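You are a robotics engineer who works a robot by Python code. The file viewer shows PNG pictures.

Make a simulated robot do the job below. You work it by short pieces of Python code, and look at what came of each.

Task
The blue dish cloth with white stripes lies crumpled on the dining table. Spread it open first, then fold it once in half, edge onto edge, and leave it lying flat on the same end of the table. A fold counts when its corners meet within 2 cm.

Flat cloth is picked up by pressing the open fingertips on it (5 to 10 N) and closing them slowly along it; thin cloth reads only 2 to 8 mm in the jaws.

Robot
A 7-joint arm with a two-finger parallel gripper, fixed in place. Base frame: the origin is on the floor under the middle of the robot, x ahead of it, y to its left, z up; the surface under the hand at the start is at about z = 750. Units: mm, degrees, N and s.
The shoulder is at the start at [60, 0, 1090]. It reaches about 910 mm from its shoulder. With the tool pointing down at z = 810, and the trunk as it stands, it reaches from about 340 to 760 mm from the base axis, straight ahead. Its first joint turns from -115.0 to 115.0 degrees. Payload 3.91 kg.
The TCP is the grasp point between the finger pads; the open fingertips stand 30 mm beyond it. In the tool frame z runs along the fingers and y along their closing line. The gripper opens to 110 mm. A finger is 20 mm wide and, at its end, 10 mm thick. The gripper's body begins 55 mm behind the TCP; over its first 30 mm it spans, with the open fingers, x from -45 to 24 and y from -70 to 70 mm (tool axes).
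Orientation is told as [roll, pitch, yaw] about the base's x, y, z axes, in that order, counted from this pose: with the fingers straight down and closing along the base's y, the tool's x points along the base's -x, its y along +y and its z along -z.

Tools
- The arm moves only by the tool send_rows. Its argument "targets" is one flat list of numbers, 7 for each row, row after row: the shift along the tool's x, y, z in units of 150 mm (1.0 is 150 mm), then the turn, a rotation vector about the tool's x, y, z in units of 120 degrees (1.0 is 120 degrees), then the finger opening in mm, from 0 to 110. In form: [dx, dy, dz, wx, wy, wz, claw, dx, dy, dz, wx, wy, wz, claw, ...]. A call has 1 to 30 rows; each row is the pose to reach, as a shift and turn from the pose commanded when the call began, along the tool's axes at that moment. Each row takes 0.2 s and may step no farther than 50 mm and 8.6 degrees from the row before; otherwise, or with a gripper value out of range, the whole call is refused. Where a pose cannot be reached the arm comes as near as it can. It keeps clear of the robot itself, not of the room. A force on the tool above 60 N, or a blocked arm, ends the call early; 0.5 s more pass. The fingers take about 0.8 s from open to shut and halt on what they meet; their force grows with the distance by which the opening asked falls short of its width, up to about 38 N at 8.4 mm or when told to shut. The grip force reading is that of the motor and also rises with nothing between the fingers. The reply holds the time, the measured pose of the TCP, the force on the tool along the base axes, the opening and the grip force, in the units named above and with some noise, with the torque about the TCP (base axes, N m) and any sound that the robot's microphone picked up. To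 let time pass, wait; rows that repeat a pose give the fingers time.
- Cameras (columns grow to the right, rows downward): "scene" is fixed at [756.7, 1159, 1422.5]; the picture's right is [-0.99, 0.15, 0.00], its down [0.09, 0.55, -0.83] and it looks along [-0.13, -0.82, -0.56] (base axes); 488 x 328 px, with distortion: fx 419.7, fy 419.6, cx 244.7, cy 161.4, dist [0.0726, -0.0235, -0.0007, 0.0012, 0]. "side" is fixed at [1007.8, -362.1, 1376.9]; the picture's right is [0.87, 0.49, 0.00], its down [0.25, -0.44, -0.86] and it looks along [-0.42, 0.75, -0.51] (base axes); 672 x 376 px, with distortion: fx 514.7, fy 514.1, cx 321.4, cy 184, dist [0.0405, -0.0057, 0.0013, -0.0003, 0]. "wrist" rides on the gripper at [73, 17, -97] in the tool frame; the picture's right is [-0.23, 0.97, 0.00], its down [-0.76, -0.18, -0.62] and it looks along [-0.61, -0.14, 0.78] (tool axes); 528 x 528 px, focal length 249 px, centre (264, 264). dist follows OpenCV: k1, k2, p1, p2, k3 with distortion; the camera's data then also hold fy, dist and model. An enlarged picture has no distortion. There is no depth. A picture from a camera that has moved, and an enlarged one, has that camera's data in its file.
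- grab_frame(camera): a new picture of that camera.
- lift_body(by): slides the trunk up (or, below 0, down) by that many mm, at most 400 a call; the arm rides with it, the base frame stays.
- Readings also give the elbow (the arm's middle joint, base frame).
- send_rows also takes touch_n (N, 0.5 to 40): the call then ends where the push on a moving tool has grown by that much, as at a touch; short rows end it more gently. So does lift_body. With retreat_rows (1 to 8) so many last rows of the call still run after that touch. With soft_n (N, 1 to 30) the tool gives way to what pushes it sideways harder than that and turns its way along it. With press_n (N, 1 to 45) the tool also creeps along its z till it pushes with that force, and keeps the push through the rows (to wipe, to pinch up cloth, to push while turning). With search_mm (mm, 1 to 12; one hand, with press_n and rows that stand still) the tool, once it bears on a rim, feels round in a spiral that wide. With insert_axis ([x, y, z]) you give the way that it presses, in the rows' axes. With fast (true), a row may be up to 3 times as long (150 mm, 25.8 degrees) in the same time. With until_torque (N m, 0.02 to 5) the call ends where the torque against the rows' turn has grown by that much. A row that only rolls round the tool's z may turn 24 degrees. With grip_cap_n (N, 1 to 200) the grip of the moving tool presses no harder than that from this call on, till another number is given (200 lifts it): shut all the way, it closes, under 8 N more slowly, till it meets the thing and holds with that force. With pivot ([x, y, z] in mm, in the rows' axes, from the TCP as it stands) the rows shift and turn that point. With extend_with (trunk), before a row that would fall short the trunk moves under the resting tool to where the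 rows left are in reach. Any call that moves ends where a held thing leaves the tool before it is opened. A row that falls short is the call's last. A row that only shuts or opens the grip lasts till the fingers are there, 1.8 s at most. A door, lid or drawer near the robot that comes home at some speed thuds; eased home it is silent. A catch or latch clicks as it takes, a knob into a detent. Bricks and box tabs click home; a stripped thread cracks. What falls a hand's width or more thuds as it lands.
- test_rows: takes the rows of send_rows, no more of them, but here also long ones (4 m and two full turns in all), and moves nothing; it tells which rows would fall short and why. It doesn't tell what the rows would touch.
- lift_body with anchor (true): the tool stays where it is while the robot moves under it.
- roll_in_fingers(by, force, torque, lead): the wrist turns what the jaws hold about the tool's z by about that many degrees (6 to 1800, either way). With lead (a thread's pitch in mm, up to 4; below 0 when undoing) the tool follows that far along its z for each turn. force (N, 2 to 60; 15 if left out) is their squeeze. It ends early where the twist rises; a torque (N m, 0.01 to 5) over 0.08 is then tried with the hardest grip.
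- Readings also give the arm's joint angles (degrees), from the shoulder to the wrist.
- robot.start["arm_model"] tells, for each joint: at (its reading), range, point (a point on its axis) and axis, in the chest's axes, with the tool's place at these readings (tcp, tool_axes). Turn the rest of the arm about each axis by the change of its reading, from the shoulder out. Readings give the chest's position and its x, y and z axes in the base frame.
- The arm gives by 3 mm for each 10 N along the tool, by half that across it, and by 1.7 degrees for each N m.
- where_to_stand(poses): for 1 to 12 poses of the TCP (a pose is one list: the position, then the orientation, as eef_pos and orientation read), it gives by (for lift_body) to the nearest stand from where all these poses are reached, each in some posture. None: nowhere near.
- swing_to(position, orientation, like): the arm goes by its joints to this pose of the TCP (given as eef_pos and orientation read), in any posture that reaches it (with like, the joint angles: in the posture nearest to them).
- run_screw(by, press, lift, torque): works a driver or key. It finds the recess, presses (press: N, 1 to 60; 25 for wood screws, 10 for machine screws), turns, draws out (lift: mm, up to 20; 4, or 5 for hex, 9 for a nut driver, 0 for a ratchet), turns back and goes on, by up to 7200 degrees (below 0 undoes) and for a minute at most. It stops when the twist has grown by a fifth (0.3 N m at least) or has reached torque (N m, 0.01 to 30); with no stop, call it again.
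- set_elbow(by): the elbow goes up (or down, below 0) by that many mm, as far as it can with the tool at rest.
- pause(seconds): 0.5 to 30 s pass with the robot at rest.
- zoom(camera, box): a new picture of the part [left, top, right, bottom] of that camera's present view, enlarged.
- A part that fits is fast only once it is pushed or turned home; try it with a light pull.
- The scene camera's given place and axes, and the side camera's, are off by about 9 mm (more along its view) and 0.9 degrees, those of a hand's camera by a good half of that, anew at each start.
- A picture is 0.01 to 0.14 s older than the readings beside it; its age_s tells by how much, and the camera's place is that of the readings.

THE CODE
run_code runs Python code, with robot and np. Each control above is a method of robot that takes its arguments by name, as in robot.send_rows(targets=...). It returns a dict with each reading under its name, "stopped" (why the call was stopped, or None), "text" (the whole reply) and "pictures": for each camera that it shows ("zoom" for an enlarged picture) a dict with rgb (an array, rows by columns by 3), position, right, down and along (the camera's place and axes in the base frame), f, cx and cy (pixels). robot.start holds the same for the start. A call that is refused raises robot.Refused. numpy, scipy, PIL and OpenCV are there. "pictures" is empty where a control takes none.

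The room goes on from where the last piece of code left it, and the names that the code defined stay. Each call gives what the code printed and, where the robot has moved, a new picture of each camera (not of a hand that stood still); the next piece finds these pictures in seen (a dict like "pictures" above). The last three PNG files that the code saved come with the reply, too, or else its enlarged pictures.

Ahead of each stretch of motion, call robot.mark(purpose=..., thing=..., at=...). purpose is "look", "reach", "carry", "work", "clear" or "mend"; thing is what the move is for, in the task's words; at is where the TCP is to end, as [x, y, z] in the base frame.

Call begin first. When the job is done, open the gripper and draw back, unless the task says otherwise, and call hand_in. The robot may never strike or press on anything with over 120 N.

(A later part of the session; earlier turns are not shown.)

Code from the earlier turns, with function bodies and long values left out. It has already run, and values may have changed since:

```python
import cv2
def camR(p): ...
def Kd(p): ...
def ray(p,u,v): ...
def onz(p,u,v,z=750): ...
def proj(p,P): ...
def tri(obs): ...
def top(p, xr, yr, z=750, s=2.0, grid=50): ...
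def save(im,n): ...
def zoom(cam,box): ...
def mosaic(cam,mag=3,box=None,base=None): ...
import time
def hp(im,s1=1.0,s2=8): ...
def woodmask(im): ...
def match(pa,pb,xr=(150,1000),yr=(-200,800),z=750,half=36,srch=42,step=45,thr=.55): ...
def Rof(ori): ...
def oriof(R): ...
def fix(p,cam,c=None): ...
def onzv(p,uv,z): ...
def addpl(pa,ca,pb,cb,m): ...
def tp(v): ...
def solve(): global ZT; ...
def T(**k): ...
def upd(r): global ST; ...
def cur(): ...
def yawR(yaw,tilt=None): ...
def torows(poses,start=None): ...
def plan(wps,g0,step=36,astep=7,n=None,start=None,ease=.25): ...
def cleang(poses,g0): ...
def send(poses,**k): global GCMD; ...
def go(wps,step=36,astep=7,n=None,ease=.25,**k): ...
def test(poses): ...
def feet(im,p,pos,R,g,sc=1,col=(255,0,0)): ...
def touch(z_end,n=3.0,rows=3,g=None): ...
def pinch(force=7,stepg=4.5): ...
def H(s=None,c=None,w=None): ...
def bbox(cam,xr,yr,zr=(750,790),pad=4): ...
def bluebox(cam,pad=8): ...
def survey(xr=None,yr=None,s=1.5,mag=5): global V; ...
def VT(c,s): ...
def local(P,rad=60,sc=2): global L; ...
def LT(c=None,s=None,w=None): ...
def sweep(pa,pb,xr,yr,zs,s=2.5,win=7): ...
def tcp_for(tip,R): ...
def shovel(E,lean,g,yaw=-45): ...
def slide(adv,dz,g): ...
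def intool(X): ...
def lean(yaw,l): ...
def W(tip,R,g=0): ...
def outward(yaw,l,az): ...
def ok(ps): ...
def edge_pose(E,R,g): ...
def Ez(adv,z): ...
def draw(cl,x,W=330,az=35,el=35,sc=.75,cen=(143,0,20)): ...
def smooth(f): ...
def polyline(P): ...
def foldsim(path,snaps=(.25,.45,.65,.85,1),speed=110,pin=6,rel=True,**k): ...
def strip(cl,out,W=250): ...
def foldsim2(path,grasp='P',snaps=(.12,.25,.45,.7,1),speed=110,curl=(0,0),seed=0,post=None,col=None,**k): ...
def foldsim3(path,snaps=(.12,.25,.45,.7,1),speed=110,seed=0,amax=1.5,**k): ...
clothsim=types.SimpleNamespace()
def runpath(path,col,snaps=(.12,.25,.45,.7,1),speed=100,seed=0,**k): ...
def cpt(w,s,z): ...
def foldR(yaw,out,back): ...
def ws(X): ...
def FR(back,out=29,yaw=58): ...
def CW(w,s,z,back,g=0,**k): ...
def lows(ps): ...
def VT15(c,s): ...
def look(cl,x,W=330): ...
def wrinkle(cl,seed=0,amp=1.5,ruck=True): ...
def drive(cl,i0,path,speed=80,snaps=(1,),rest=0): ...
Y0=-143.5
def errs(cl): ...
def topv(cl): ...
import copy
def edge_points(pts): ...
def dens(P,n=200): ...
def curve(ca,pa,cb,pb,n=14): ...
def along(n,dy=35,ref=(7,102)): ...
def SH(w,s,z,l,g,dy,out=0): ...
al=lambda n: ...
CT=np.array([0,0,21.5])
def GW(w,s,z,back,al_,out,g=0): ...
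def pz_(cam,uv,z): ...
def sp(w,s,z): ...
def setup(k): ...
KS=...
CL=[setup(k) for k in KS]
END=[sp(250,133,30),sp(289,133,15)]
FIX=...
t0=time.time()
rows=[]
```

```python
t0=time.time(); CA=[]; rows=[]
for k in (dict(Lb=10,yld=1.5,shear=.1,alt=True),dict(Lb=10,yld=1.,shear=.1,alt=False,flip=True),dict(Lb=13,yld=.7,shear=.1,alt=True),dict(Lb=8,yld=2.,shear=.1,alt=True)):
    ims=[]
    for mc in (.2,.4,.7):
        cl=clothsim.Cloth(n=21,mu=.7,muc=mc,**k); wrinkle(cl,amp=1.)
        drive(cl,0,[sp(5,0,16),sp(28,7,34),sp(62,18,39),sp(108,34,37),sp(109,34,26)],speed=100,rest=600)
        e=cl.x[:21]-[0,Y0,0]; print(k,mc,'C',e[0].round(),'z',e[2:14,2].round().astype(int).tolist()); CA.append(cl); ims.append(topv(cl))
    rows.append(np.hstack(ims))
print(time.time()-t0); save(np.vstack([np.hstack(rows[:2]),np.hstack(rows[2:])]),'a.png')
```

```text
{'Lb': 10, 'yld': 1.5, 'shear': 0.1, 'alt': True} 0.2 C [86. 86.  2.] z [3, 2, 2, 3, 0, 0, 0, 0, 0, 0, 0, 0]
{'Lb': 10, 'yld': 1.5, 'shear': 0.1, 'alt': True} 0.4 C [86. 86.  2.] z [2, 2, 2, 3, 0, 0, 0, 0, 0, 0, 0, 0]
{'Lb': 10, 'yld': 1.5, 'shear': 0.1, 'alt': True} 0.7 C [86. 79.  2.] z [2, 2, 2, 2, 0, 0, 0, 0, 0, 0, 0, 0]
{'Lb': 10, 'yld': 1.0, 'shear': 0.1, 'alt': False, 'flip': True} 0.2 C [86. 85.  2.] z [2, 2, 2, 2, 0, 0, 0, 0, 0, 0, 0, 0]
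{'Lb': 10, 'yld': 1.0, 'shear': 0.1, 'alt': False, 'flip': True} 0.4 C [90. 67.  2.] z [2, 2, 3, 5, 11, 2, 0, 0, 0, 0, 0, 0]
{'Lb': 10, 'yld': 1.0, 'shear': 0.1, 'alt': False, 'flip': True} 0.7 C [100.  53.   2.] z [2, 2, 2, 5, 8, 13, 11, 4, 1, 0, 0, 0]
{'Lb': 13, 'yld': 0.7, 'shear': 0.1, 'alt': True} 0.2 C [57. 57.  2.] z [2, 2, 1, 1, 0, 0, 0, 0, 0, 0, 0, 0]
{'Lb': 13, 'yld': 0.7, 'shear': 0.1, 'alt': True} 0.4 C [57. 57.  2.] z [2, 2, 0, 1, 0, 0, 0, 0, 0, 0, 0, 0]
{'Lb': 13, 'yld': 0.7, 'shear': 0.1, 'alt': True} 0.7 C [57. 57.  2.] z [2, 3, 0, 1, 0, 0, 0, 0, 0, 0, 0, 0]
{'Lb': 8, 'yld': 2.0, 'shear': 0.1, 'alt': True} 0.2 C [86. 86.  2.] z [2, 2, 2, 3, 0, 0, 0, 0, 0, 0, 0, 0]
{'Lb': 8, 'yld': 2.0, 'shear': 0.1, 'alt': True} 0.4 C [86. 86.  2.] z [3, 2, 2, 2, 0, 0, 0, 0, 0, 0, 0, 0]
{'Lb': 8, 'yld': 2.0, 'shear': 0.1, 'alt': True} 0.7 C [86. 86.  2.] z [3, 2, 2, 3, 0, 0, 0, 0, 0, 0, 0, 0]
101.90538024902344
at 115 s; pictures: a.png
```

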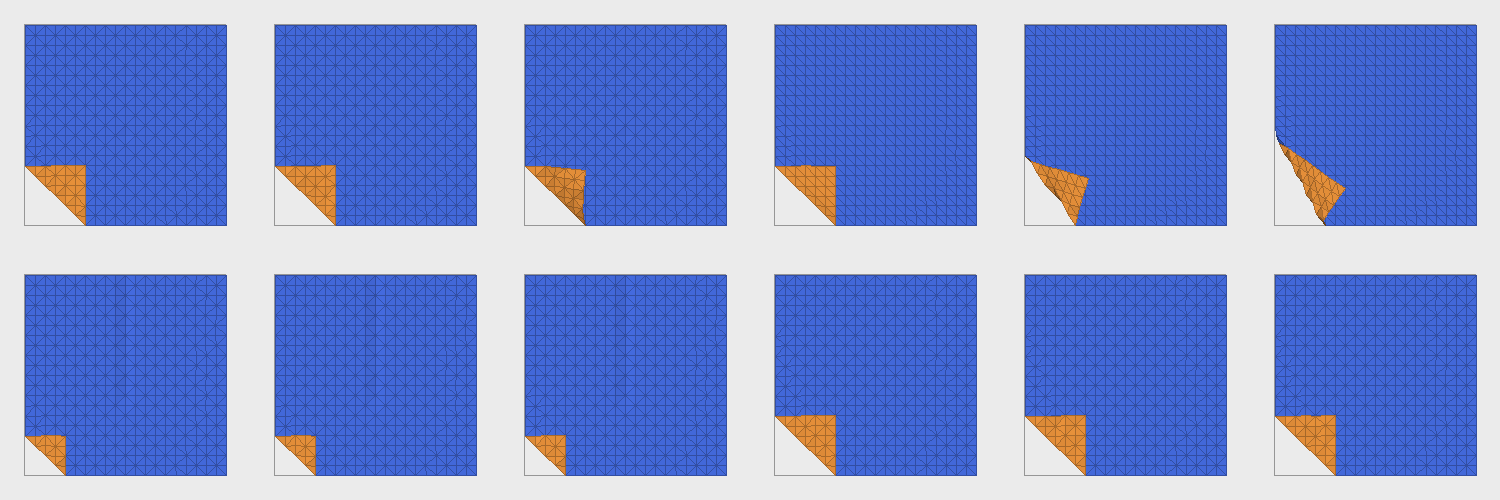

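```python
import inspect
print(cur())
```

```text
(array([565.4, 404.7, 802.7]), array([[-0.5, -0.6,  0.6],
       [-0.8,  0.3, -0.4],
       [ 0. , -0.7, -0.7]]))
at 115 s; pictures: none, as the robot has not moved
```

```python
V={}
V['scene']=fix(mosaic('scene',6,[225,150,375,280]),'scene')
V['side']=fix(mosaic('side',6,[210,165,400,290]),'side')
save(V['scene']['rgb'],'v_scene.png'); save(V['side']['rgb'],'v_side.png')
wr=robot.grab_frame(camera='wrist')['pictures']['wrist']
save(cv2.resize(wr['rgb'],None,fx=2,fy=2,interpolation=cv2.INTER_CUBIC),'v_wrist.png')
```

```text
at 115 s; pictures: v_scene.png, v_side.png, v_wrist.png
```

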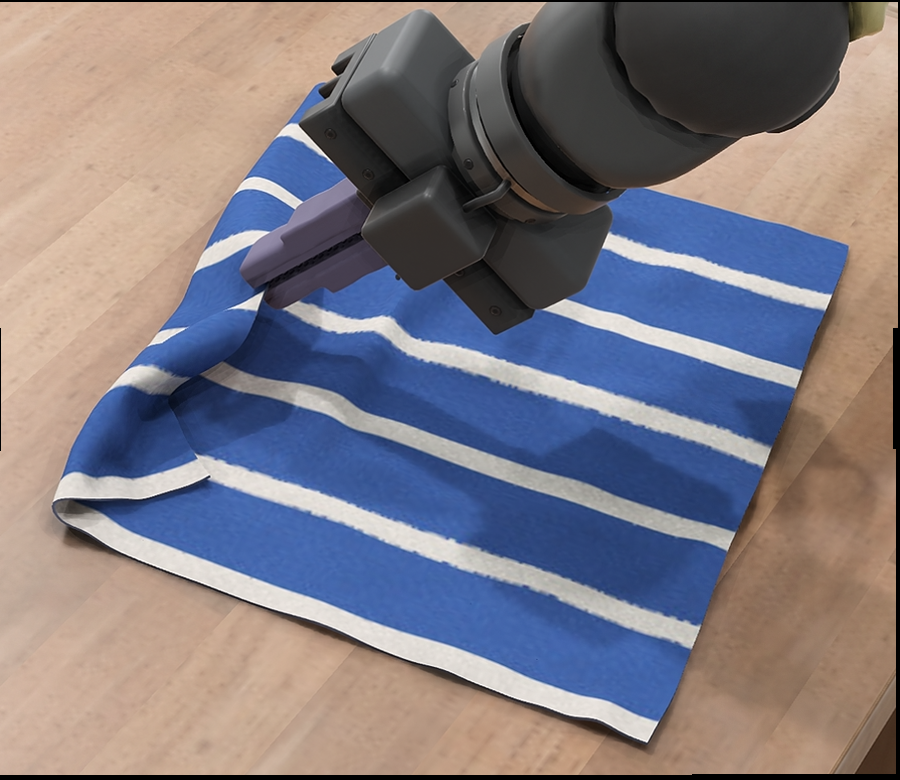

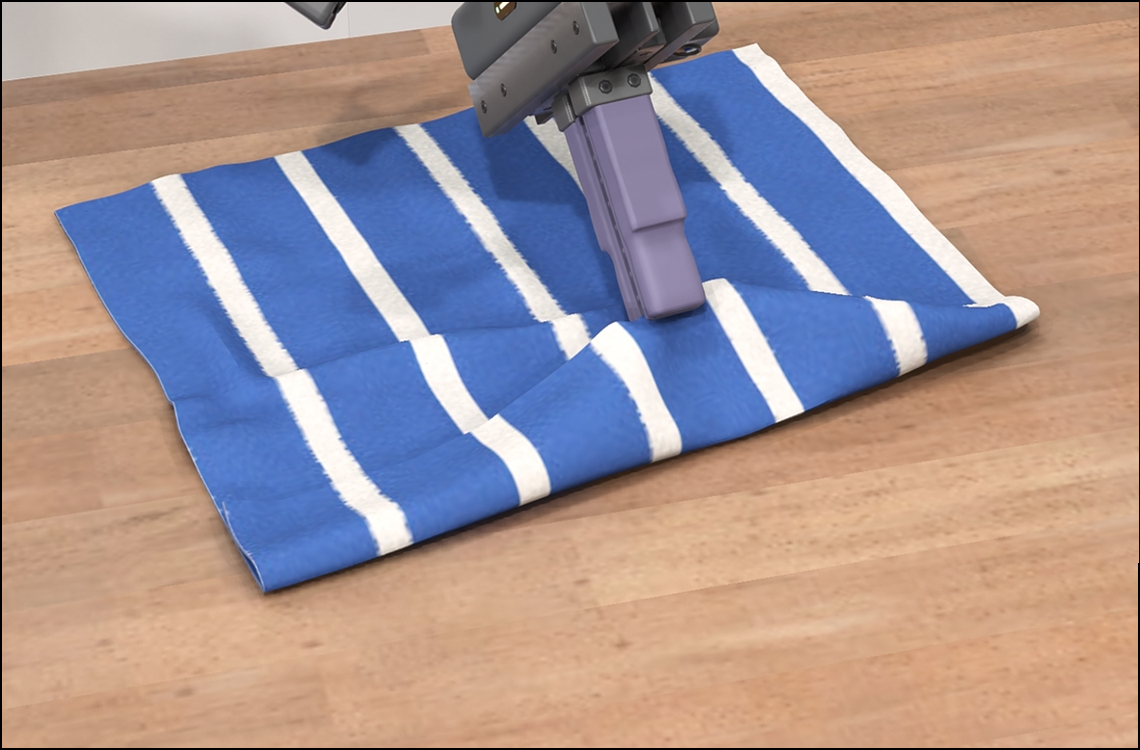

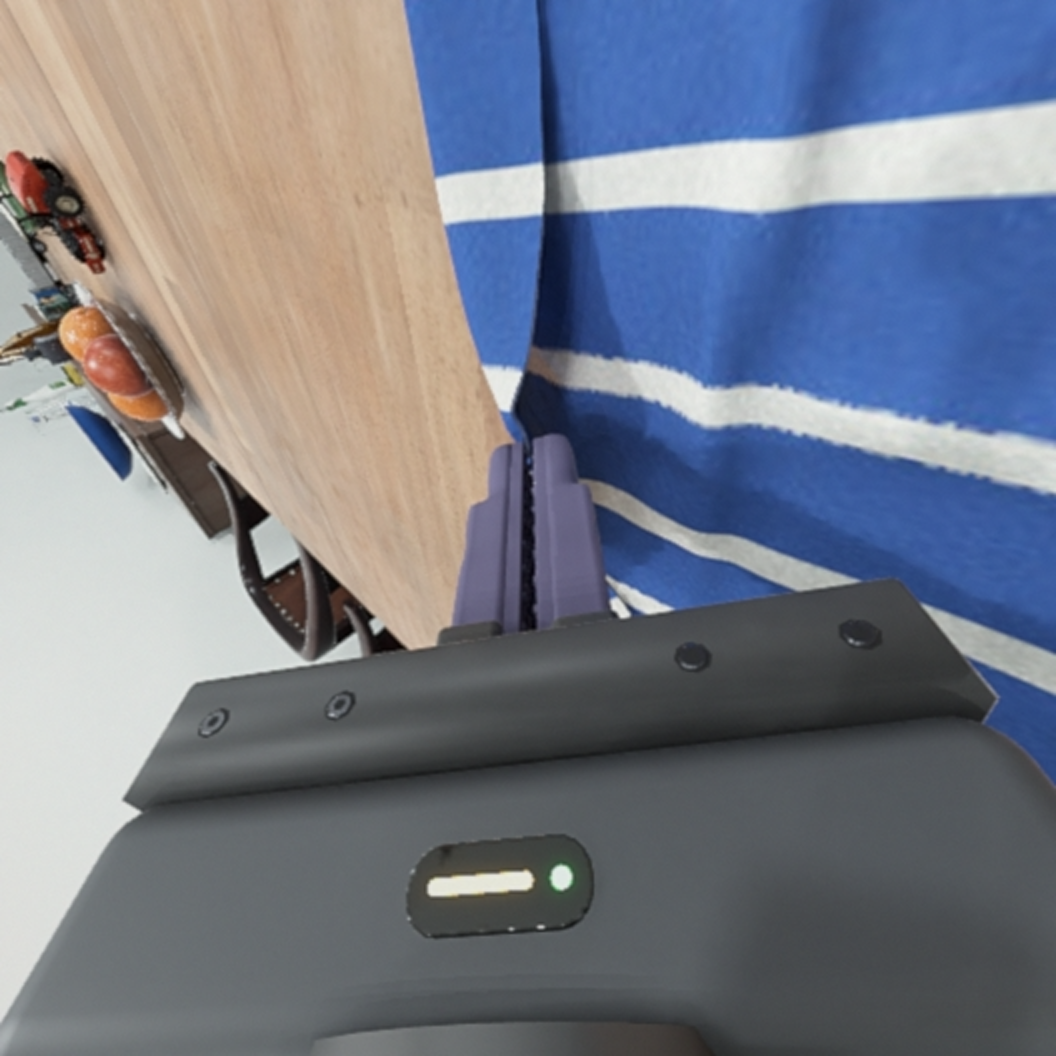

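```python
import time,copy,os
print(os.cpu_count())
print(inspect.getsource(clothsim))
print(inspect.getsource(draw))
print(CL.keys() if hasattr(CL,'keys') else type(CL), type(CA))
```

```text
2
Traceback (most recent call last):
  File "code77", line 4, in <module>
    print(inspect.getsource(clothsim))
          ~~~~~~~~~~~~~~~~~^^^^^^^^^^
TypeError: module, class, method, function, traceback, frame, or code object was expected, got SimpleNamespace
at 115 s; pictures: none, as the robot has not moved
```

```python
t0=time.time()
BASE={}
for muc in (.4,.55,.7):
    BASE[muc]=setup(dict(Lb=10,yld=1.,shear=.1,alt=False,flip=True,muc=muc))
    cl=BASE[muc]; print(muc,cl.x[0].round(),cl.x[20].round(),time.time()-t0)
save(np.vstack([np.hstack([draw(cl,cl.x,W=400,sc=1.0,az=0,el=89.9),draw(cl,cl.x,W=400,sc=1.6,az=15,el=35,cen=(90,-60,10))]) for cl in BASE.values()]),'s.png')
```

```text
0.4 [ 107. -113.    2.] [ 87. 142.   2.] 9.85898756980896
0.55 [ 107. -107.    2.] [ 86. 142.   2.] 18.93284273147583
0.7 [ 106. -105.    2.] [ 86. 142.   2.] 28.42820692062378
at 115 s; pictures: s.png
```

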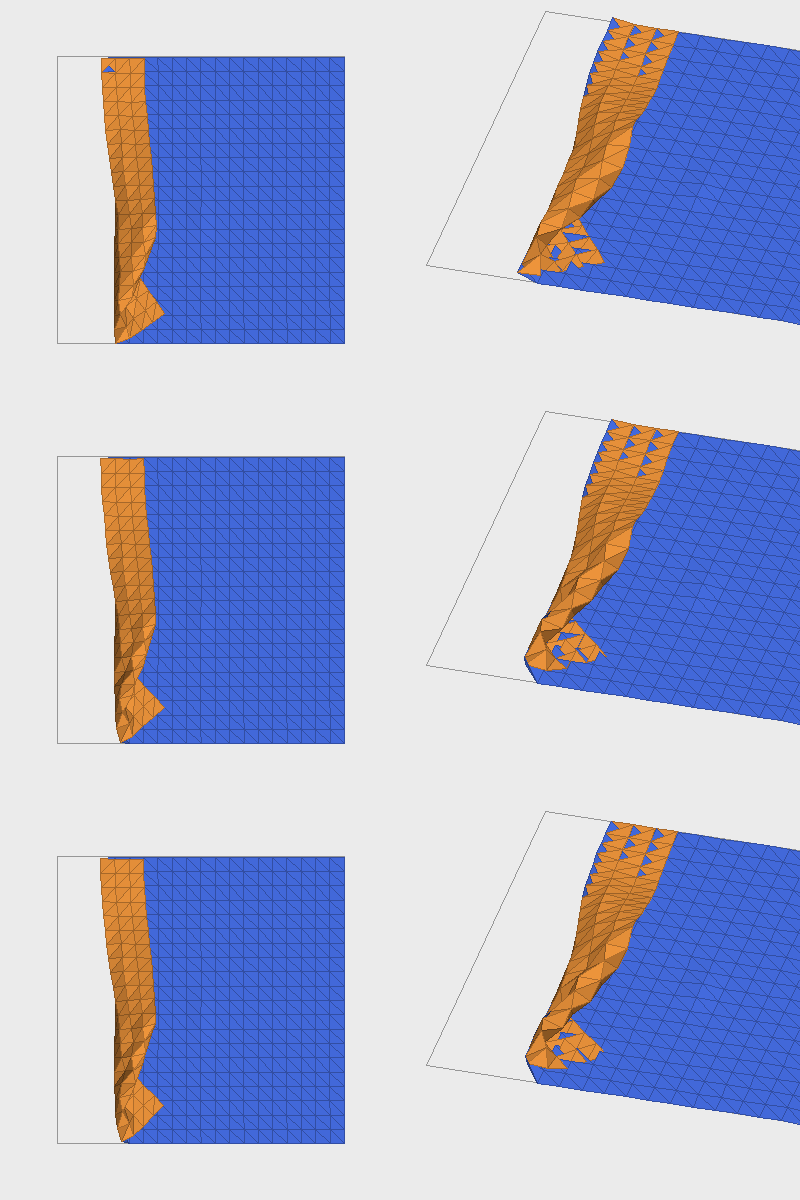

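```python
t0=time.time()
opts={'same':[sp(140,131,36),sp(220,131,34),sp(288,131,22)],
      'low':[sp(100,140,16),sp(140,140,14),sp(220,134,14),sp(288,131,14)],
      'backlow':[sp(70,143,25),sp(50,146,16),sp(70,150,12),sp(140,142,12),sp(220,134,14),sp(288,131,14)]}
rows=[]
for muc in (.55,):
  for k,pth in opts.items():
    cl=copy.deepcopy(BASE[muc])
    sn=drive(cl,9,pth,speed=90,snaps=(.2,.4,.6,.8,1))
    print(muc,k,errs(cl),round(time.time()-t0))
    rows.append(np.hstack([draw(cl,x,W=280,sc=.85,az=15,el=50,cen=(160,0,10)) for x in sn]))
save(np.vstack(rows),'s.png')
```

```text
0.55 same (123, 5, 22) 7
0.55 low (126, 4, 15) 15
0.55 backlow (122, 4, 15) 25
at 115 s; pictures: s.png
```

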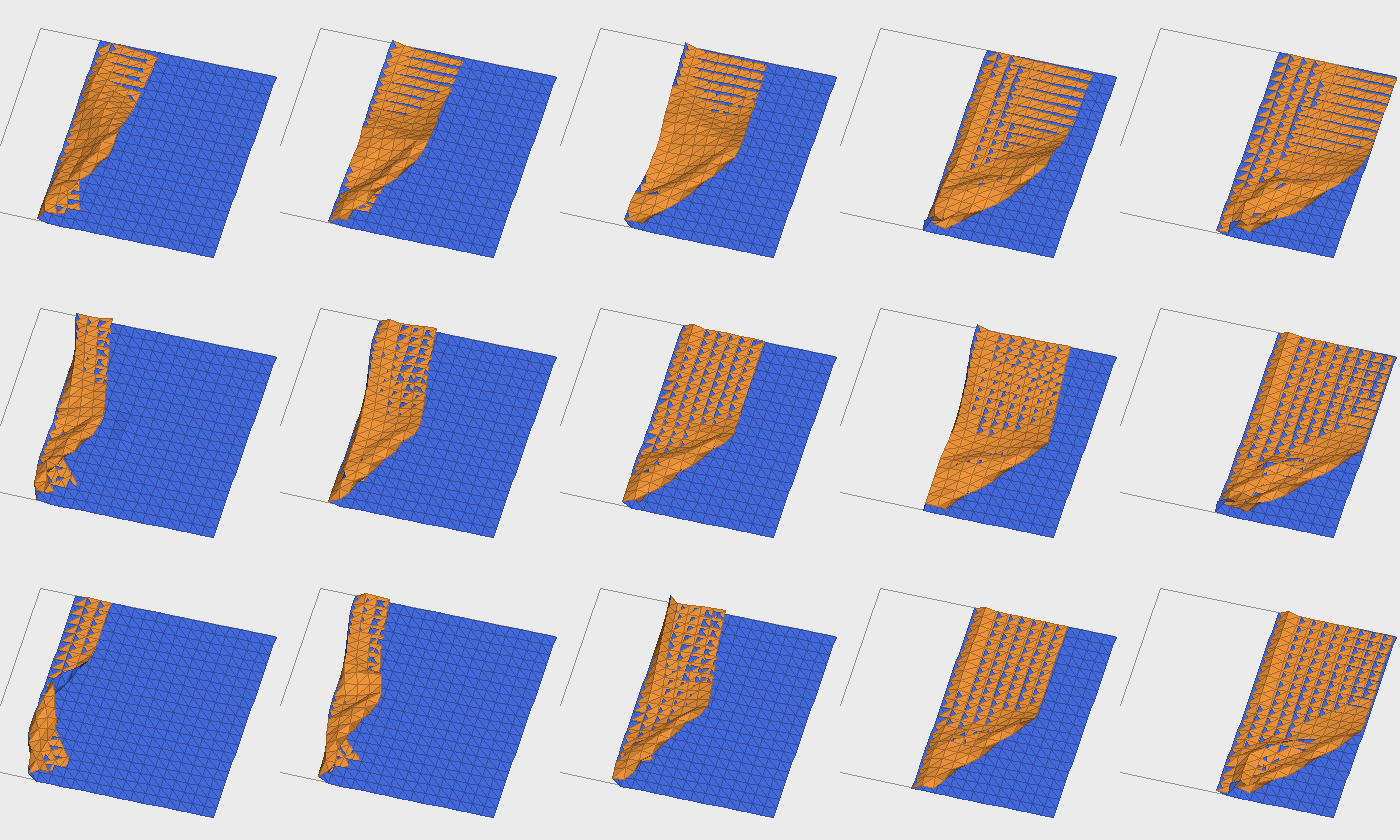

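```python
t0=time.time()
rows=[]
REL={}
for muc in (.4,.55,.7):
    cl=copy.deepcopy(BASE[muc])
    sn=drive(cl,9,[sp(96,133,14)],speed=70,snaps=(1,),rest=400)
    REL[muc]=copy.deepcopy(cl); sn=[cl.x.copy()]
    sn+=drive(cl,0,[sp(114,42,14),sp(135,12,20),sp(200,2,22),sp(288,0,14)],speed=90,snaps=(.3,.55,.8,1))
    print(muc,errs(cl),round(time.time()-t0))
    rows.append(np.hstack([draw(cl,x,W=280,sc=.85,az=15,el=50,cen=(160,0,10)) for x in sn]))
save(np.vstack(rows),'s.png')
```

```text
0.4 (14, 29, 14) 9
0.55 (14, 66, 16) 18
0.7 (14, 138, 25) 27
at 115 s; pictures: s.png
```

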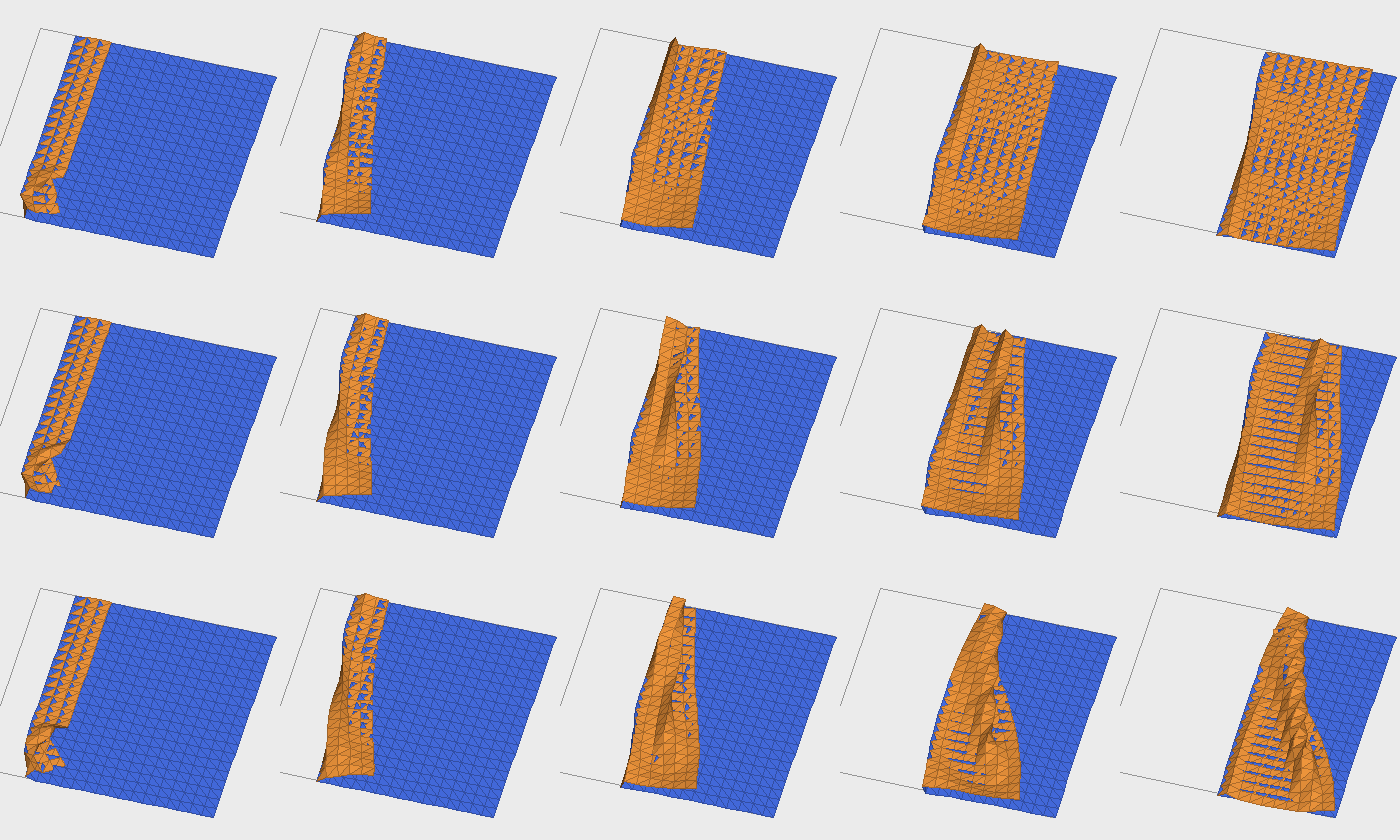

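```python
t0=time.time()
opts={'up120':[sp(85,133,80),sp(50,131,125),sp(0,131,95),sp(-8,131,40),sp(0,131,10)],
      'backlow':[sp(60,135,50),sp(20,133,45),sp(0,131,25),sp(-5,131,8)],
      'up90':[sp(70,133,70),sp(30,131,85),sp(-10,131,60),sp(-12,131,10)]}
rows=[]; UN={}
for muc in (.55,):
  for k,pth in opts.items():
    cl=copy.deepcopy(BASE[muc])
    sn=drive(cl,9,pth,speed=100,snaps=(.2,.4,.6,.8,1)); UN[k]=cl
    print(muc,k,cl.x[0].round(),cl.x[20].round(),round(time.time()-t0))
    rows.append(np.hstack([draw(cl,x,W=280,sc=.75,az=-20,el=40,cen=(110,0,20)) for x in sn]))
save(np.vstack(rows),'s.png')
```

```text
0.55 up120 [ 79. -45.   2.] [-30.  99.   0.] 9
0.55 backlow [ 91. -84.   2.] [ -1. 140.   0.] 12
0.55 up90 [ 74. -70.   2.] [-18. 129.   0.] 17
at 115 s; pictures: s.png
```

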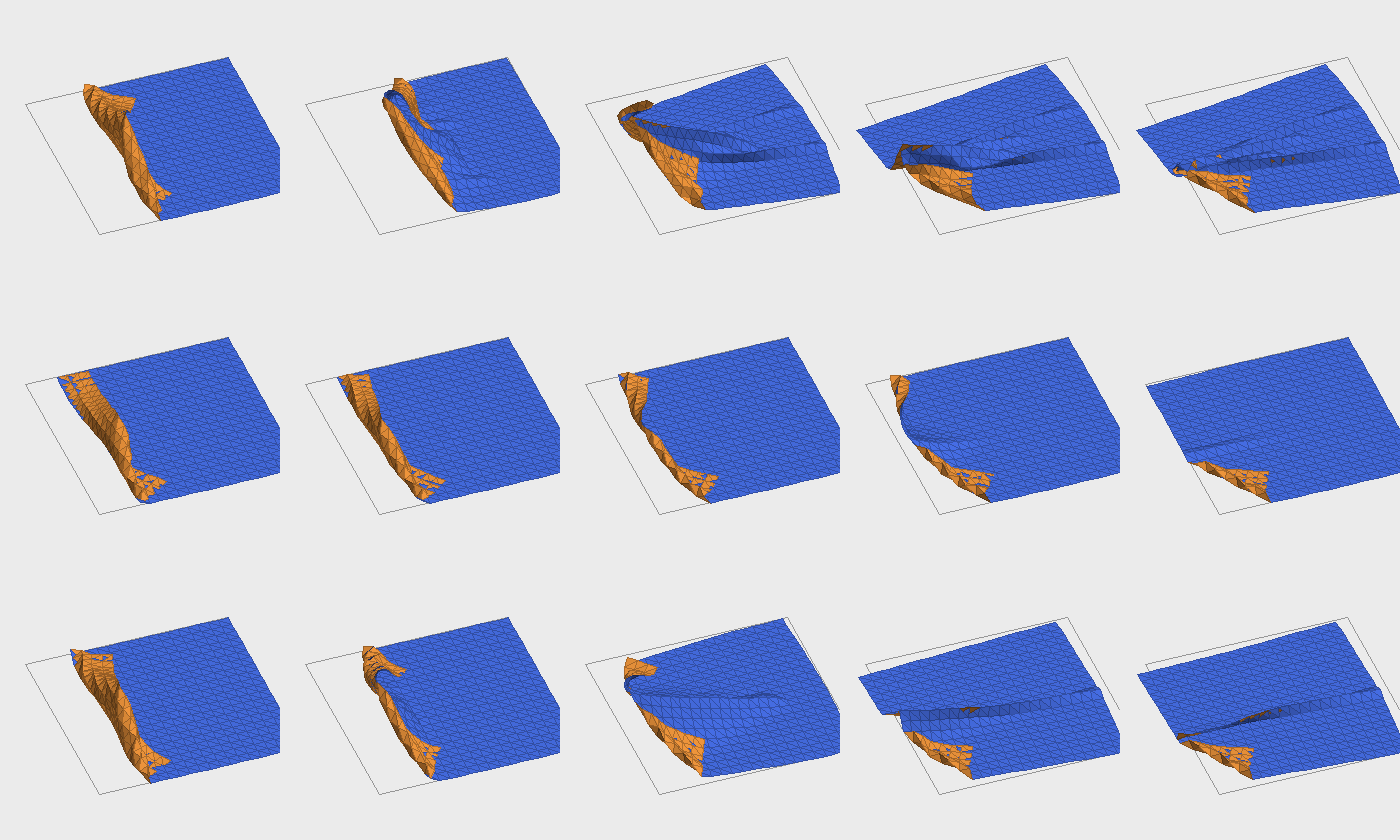

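```python
t0=time.time()
rows=[]; RL={}
for muc in (.55,):
  for k,pth in {'here':[sp(96,133,20)],'s120':[sp(96,120,20)],'w80':[sp(80,133,20)],'w115':[sp(112,131,20)]}.items():
    cl=copy.deepcopy(BASE[muc])
    drive(cl,9,pth,speed=50,snaps=(1,),rest=600)
    RL[k]=copy.deepcopy(cl); a=cl.x.copy()
    print(k,'edge z',cl.x[:21,2].round().astype(int),'C',cl.x[0].round(),'A',cl.x[20].round())
    drive(cl,0,[sp(122,8,3)],speed=50,rest=400)
    print('  after slide',cl.x[:21,2].round().astype(int),'A',cl.x[20].round(),round(time.time()-t0))
    rows.append(np.hstack([draw(cl,x,W=350,sc=1.3,az=az,el=30,cen=(90,-30,10)) for x in (a,cl.x) for az in(15,80)]))
save(np.vstack(rows),'s.png')
```

```text
here edge z [2 2 2 3 2 2 8 2 2 2 2 2 2 2 2 2 2 2 2 2 2] C [  96. -121.    2.] A [ 86. 143.   2.]
  after slide [2 2 2 2 2 2 2 2 2 2 2 2 2 2 2 2 2 2 2 2 2] A [ 79. 147.   2.] 8
s120 edge z [2 2 2 2 2 2 2 2 2 5 2 2 2 2 2 2 2 2 2 2 2] C [ 101. -116.    2.] A [113. 139.   2.]
  after slide [2 2 2 2 2 7 2 2 2 6 2 2 2 2 2 2 2 2 2 2 2] A [105. 143.   2.] 15
w80 edge z [2 2 2 3 2 5 2 2 2 2 2 2 2 2 2 2 2 2 2 2 2] C [  94. -126.    2.] A [ 86. 143.   2.]
  after slide [2 2 2 2 2 2 2 2 2 2 2 2 2 2 2 2 2 2 2 2 2] A [ 79. 147.   2.] 24
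w115 edge z [2 2 3 1 2 2 2 2 3 2 2 2 2 2 2 2 2 2 2 2 2] C [ 109. -112.    2.] A [115. 143.   2.]
  after slide [2 2 2 3 2 9 2 2 2 2 2 2 2 2 2 2 2 2 2 2 2] A [114. 143.   2.] 31
at 115 s; pictures: s.png
```

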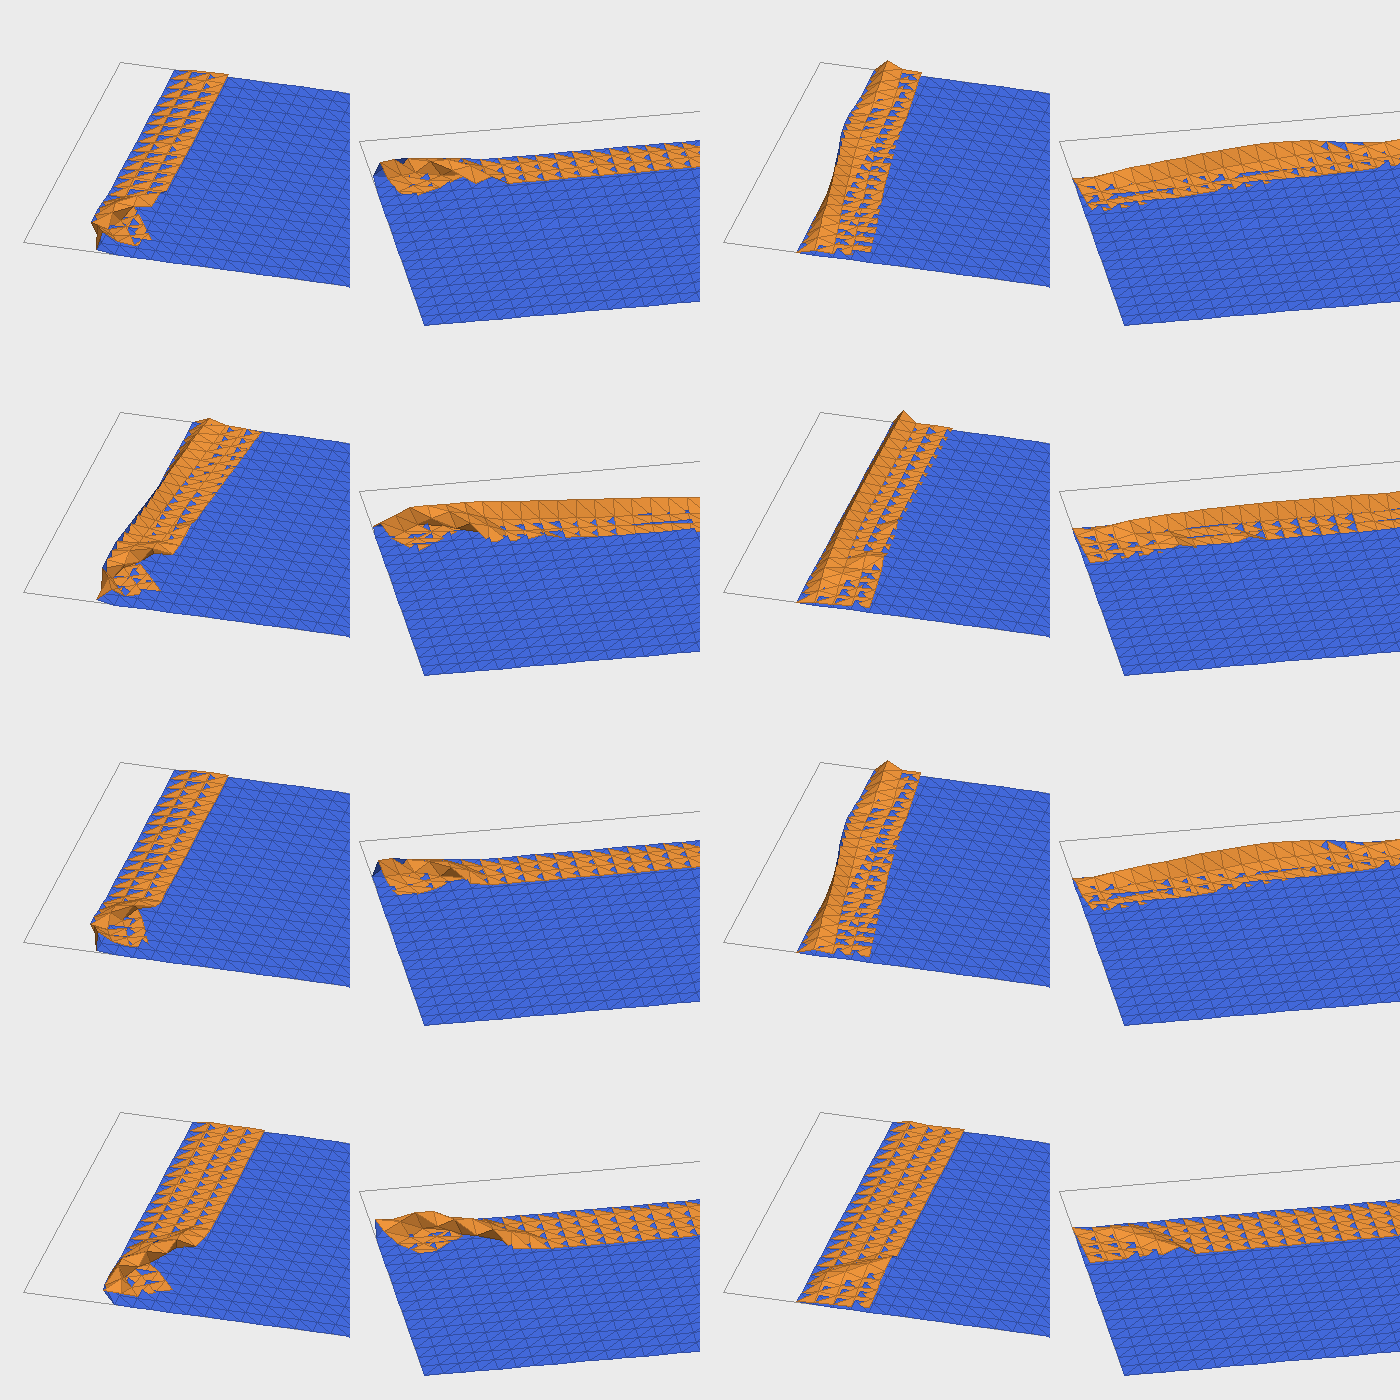

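```python
t0=time.time()
def trial(muc,pth,speed=90,snaps=(1,)):
    cl=copy.deepcopy(BASE[muc]); sn=drive(cl,9,[sp(*q) for q in pth],speed=speed,snaps=snaps)
    w=pth[-1][0]
    return cl,sn,(round(np.linalg.norm(cl.x[0,:2]-[w,Y0])),round(np.linalg.norm(cl.x[20,:2]-[w,-Y0])))
opts={'a':[(85,125,16),(80,118,14),(110,120,14),(170,128,14)],
      'b':[(90,115,16),(90,100,14),(120,105,14),(170,120,14)],
      'c':[(70,128,20),(60,115,14),(70,105,14),(120,112,14),(170,125,14)],
      'd':[(95,100,30),(95,85,20),(130,95,16),(170,115,14)],
      'e':[(80,131,16),(78,131,12),(110,131,12),(170,131,12)]}
rows=[]
for k,pth in opts.items():
    cl,sn,e=trial(.55,pth,snaps=(.2,.4,.6,.8,1)); print(k,e,round(time.time()-t0))
    rows.append(np.hstack([draw(cl,x,W=280,sc=.9,az=15,el=50,cen=(120,0,10)) for x in sn]))
save(np.vstack(rows),'s.png')
```

```text
a (55, 6) 6
b (59, 24) 11
c (60, 9) 19
d (52, 83) 23
e (53, 4) 27
at 115 s; pictures: s.png
```

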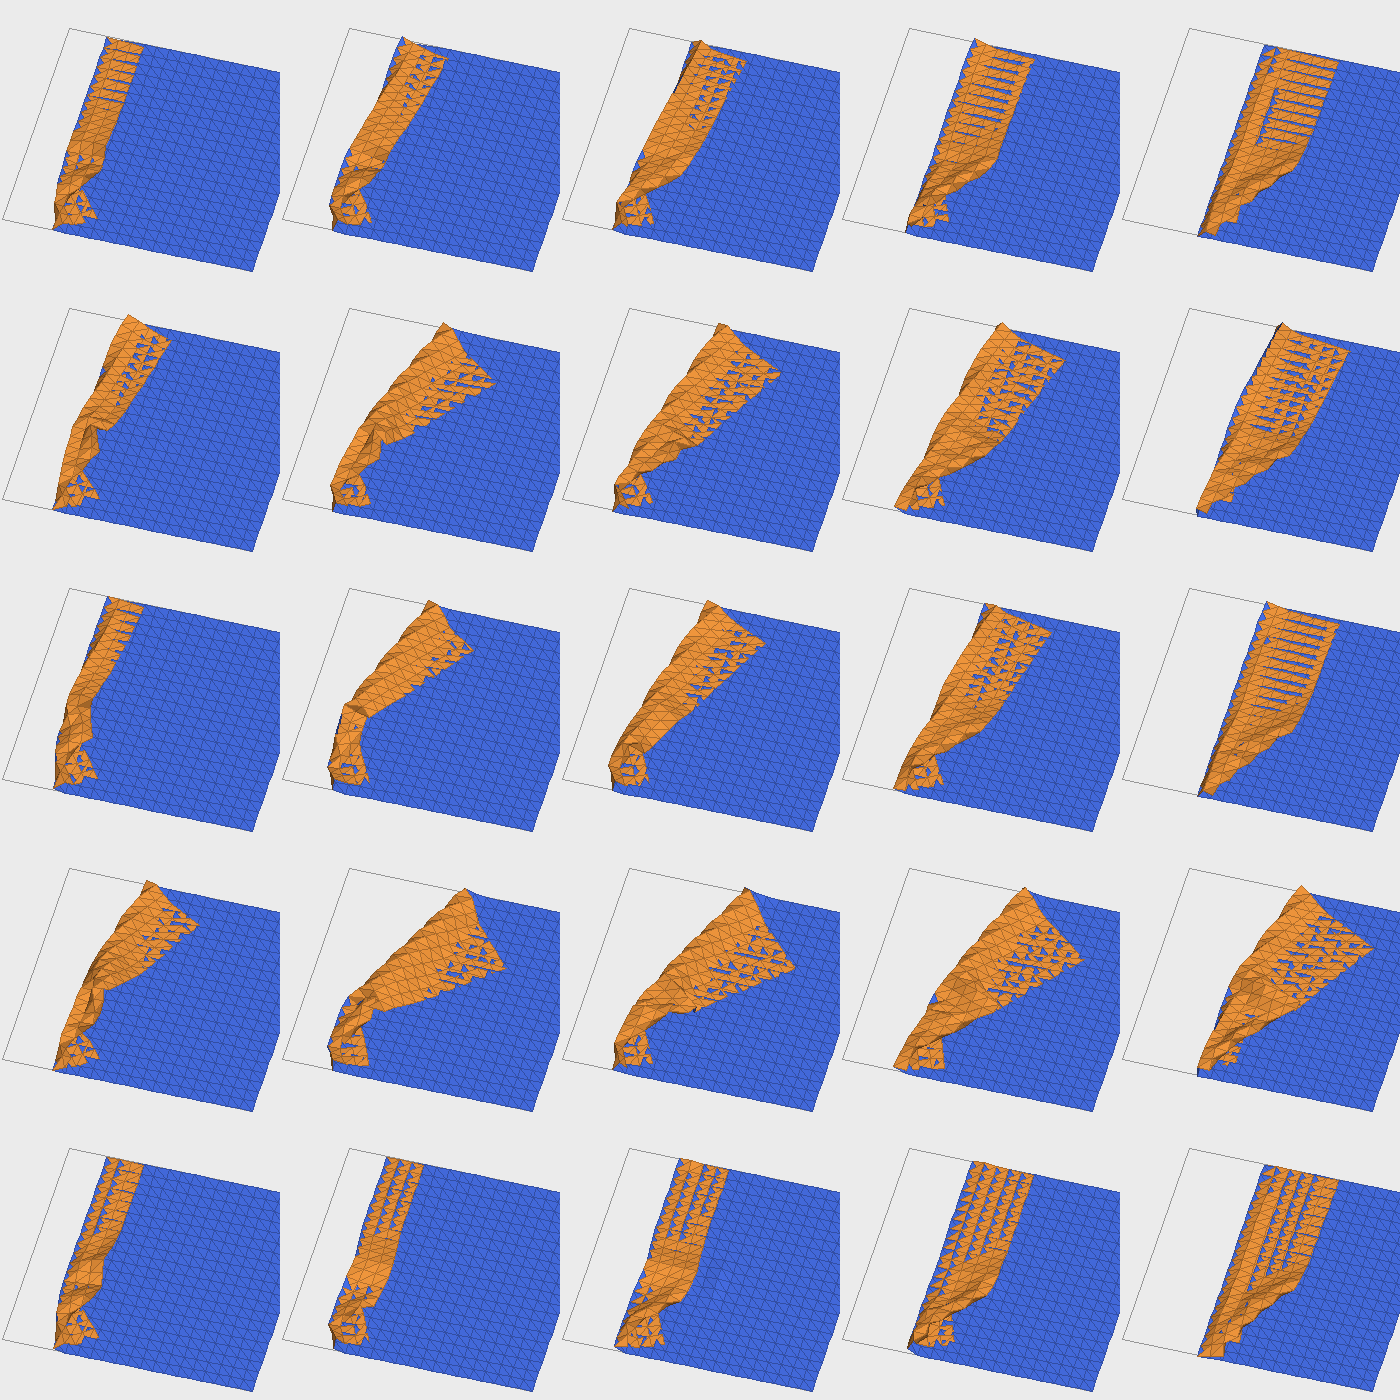

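```python
t0=time.time()
def trialC(muc,pth,speed=100,snaps=(1,),i0=0):
    cl=copy.deepcopy(REL[muc]); sn=drive(cl,i0,[sp(*q) for q in pth],speed=speed,snaps=snaps)
    return cl,sn
opts={'-10':[(112,30,14),(125,-8,18),(200,-10,18),(270,-10,16),(288,0,10)],
      '-22':[(112,30,14),(125,-18,18),(200,-22,18),(260,-20,16),(288,0,10)],
      '-10h':[(112,30,18),(125,-8,32),(200,-10,35),(270,-10,30),(288,0,10)]}
rows=[]
for muc in (.55,.7):
  for k,pth in opts.items():
    cl,sn=trialC(muc,pth,snaps=(.25,.45,.65,.85,1)); print(muc,k,errs(cl),cl.x[20].round(),round(time.time()-t0))
    rows.append(np.hstack([draw(cl,x,W=250,sc=.75,az=15,el=50,cen=(160,0,10)) for x in sn]))
save(np.vstack(rows),'s.png')
```

```text
0.55 -10 (13, 30, 14) [257. 142.   2.] 9
0.55 -22 (23, 31, 11) [253. 138.   2.] 17
0.55 -10h (13, 29, 14) [257. 142.   2.] 29
0.7 -10 (14, 35, 14) [251. 141.   2.] 38
0.7 -22 (27, 50, 14) [231. 138.   2.] 46
0.7 -10h (14, 30, 14) [256. 140.   2.] 58
at 115 s; pictures: s.png
```

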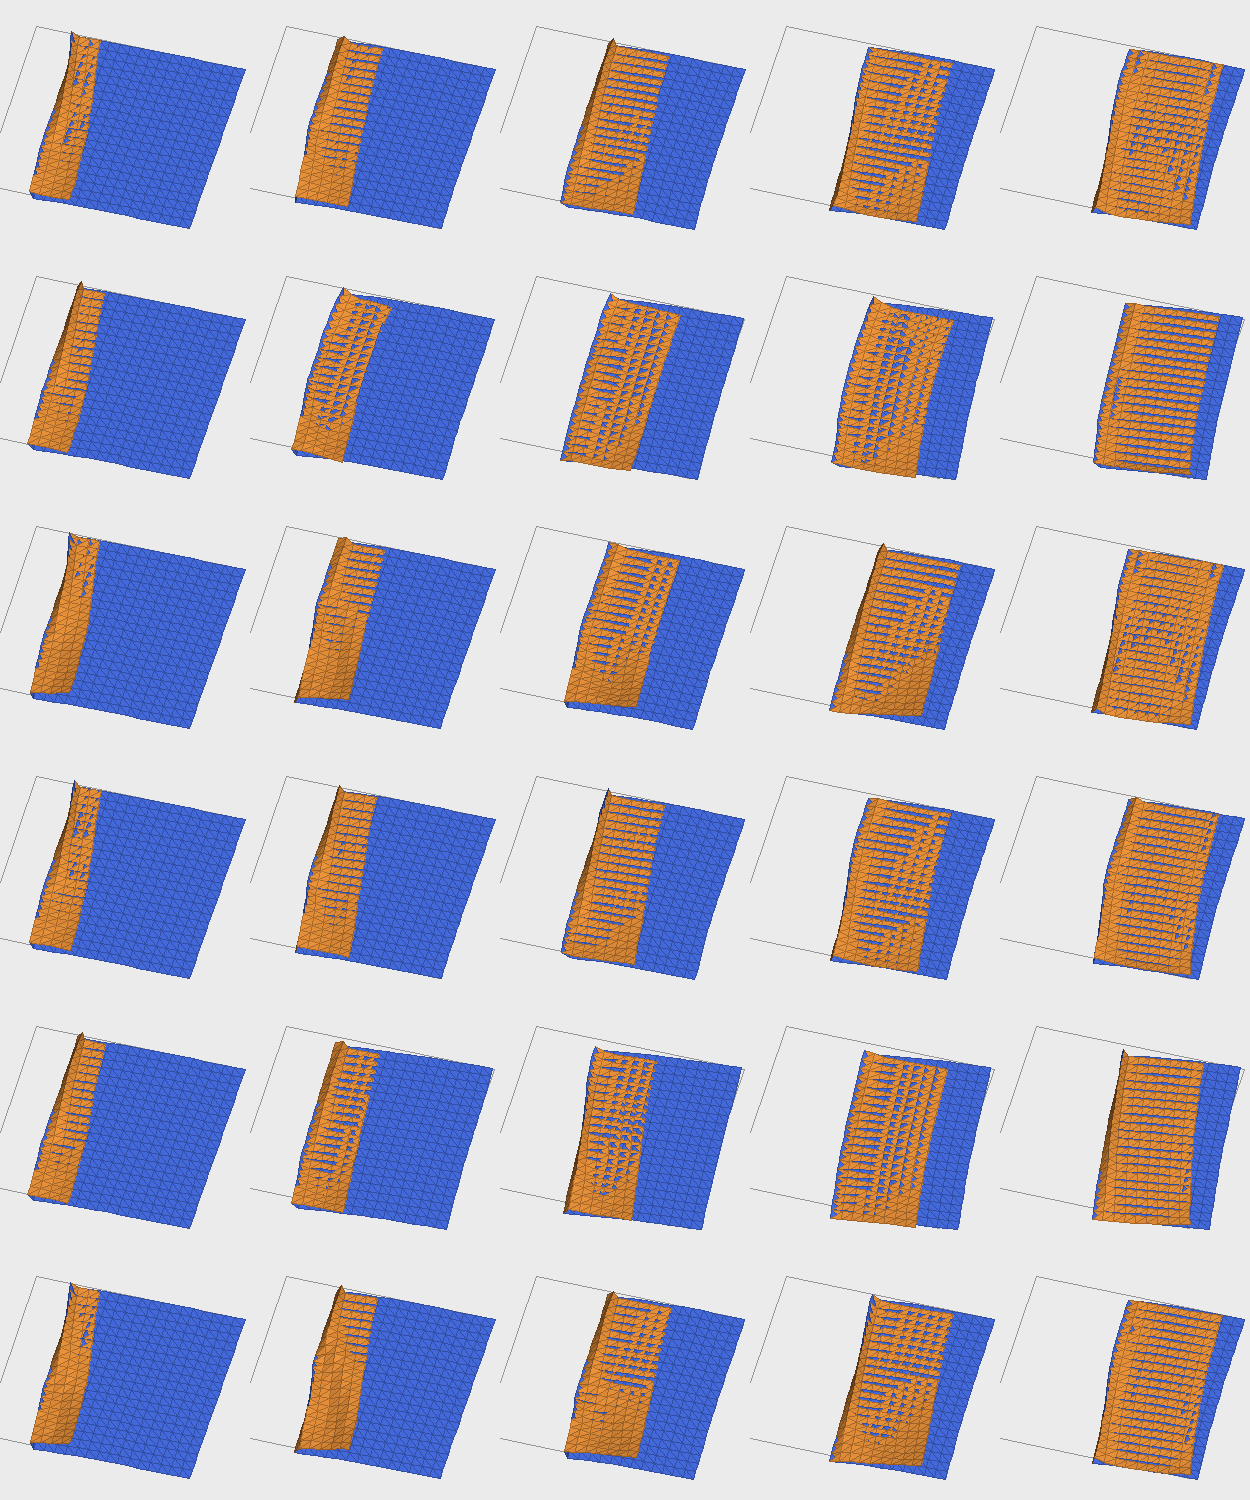

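```python
ps=cleang(plan([GW(86,131,773,44,7,-4)],0,step=9),0)
print(lows(ps)); 
if ok(ps):
    robot.mark(purpose='work',thing='dish cloth: lay the held edge down so that the swung-in corner slides out',at=[float(v) for v in ps[-1][0]])
    r=send(ps); print(r['text'])
    p,R=cur(); print(ws(p+R@CT))
    V={}
    V['scene']=fix(mosaic('scene',6,[225,150,375,280]),'scene')
    V['side']=fix(mosaic('side',6,[210,165,400,290]),'side')
    save(V['scene']['rgb'],'v_scene.png'); save(V['side']['rgb'],'v_side.png')
```

```text
{'finger': [769, 763, 759], 'body': [793, 787, 783], 'cam': [835, 829, 825]}
3 every row is in reach
t 116.4 pos [573.0, 400.9, 788.4] ori [-44.0, 2.8, 58.7] F [-0.6, 0.7, -0.2] open 2.1 grip 13.4 stop None
time_s: 116.4
eef_pos: [573.0, 400.9, 788.4]
orientation: [-44.0, 2.8, 58.7]
wrist_force: [-0.6, 0.7, -0.2]
ft_torque: [-0.03, -0.02, -0.02]
opening: 2.1
gripper_force: 13.4
joint angles: [-70.0, 83.5, -44.0, 62.4, -0.4, 42.0, 1.9]
elbow: [215.8, 356.3, 1100.2]
joints allow a turn about the tool's z of: [200.0, -200.0]
trunk travel left (down, up): [-668.0, 322.0]
chest position: [-0.7, 0.5, 1083.7]
chest axes: [[1.0, -0.002, -0.0003], [0.002, 1.0, -0.0002], [0.0003, 0.0002, 1.0]]
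[ 89.3 131.4 773. ]
at 116 s; pictures: scene, wrist, side, v_scene.png, v_side.png
```

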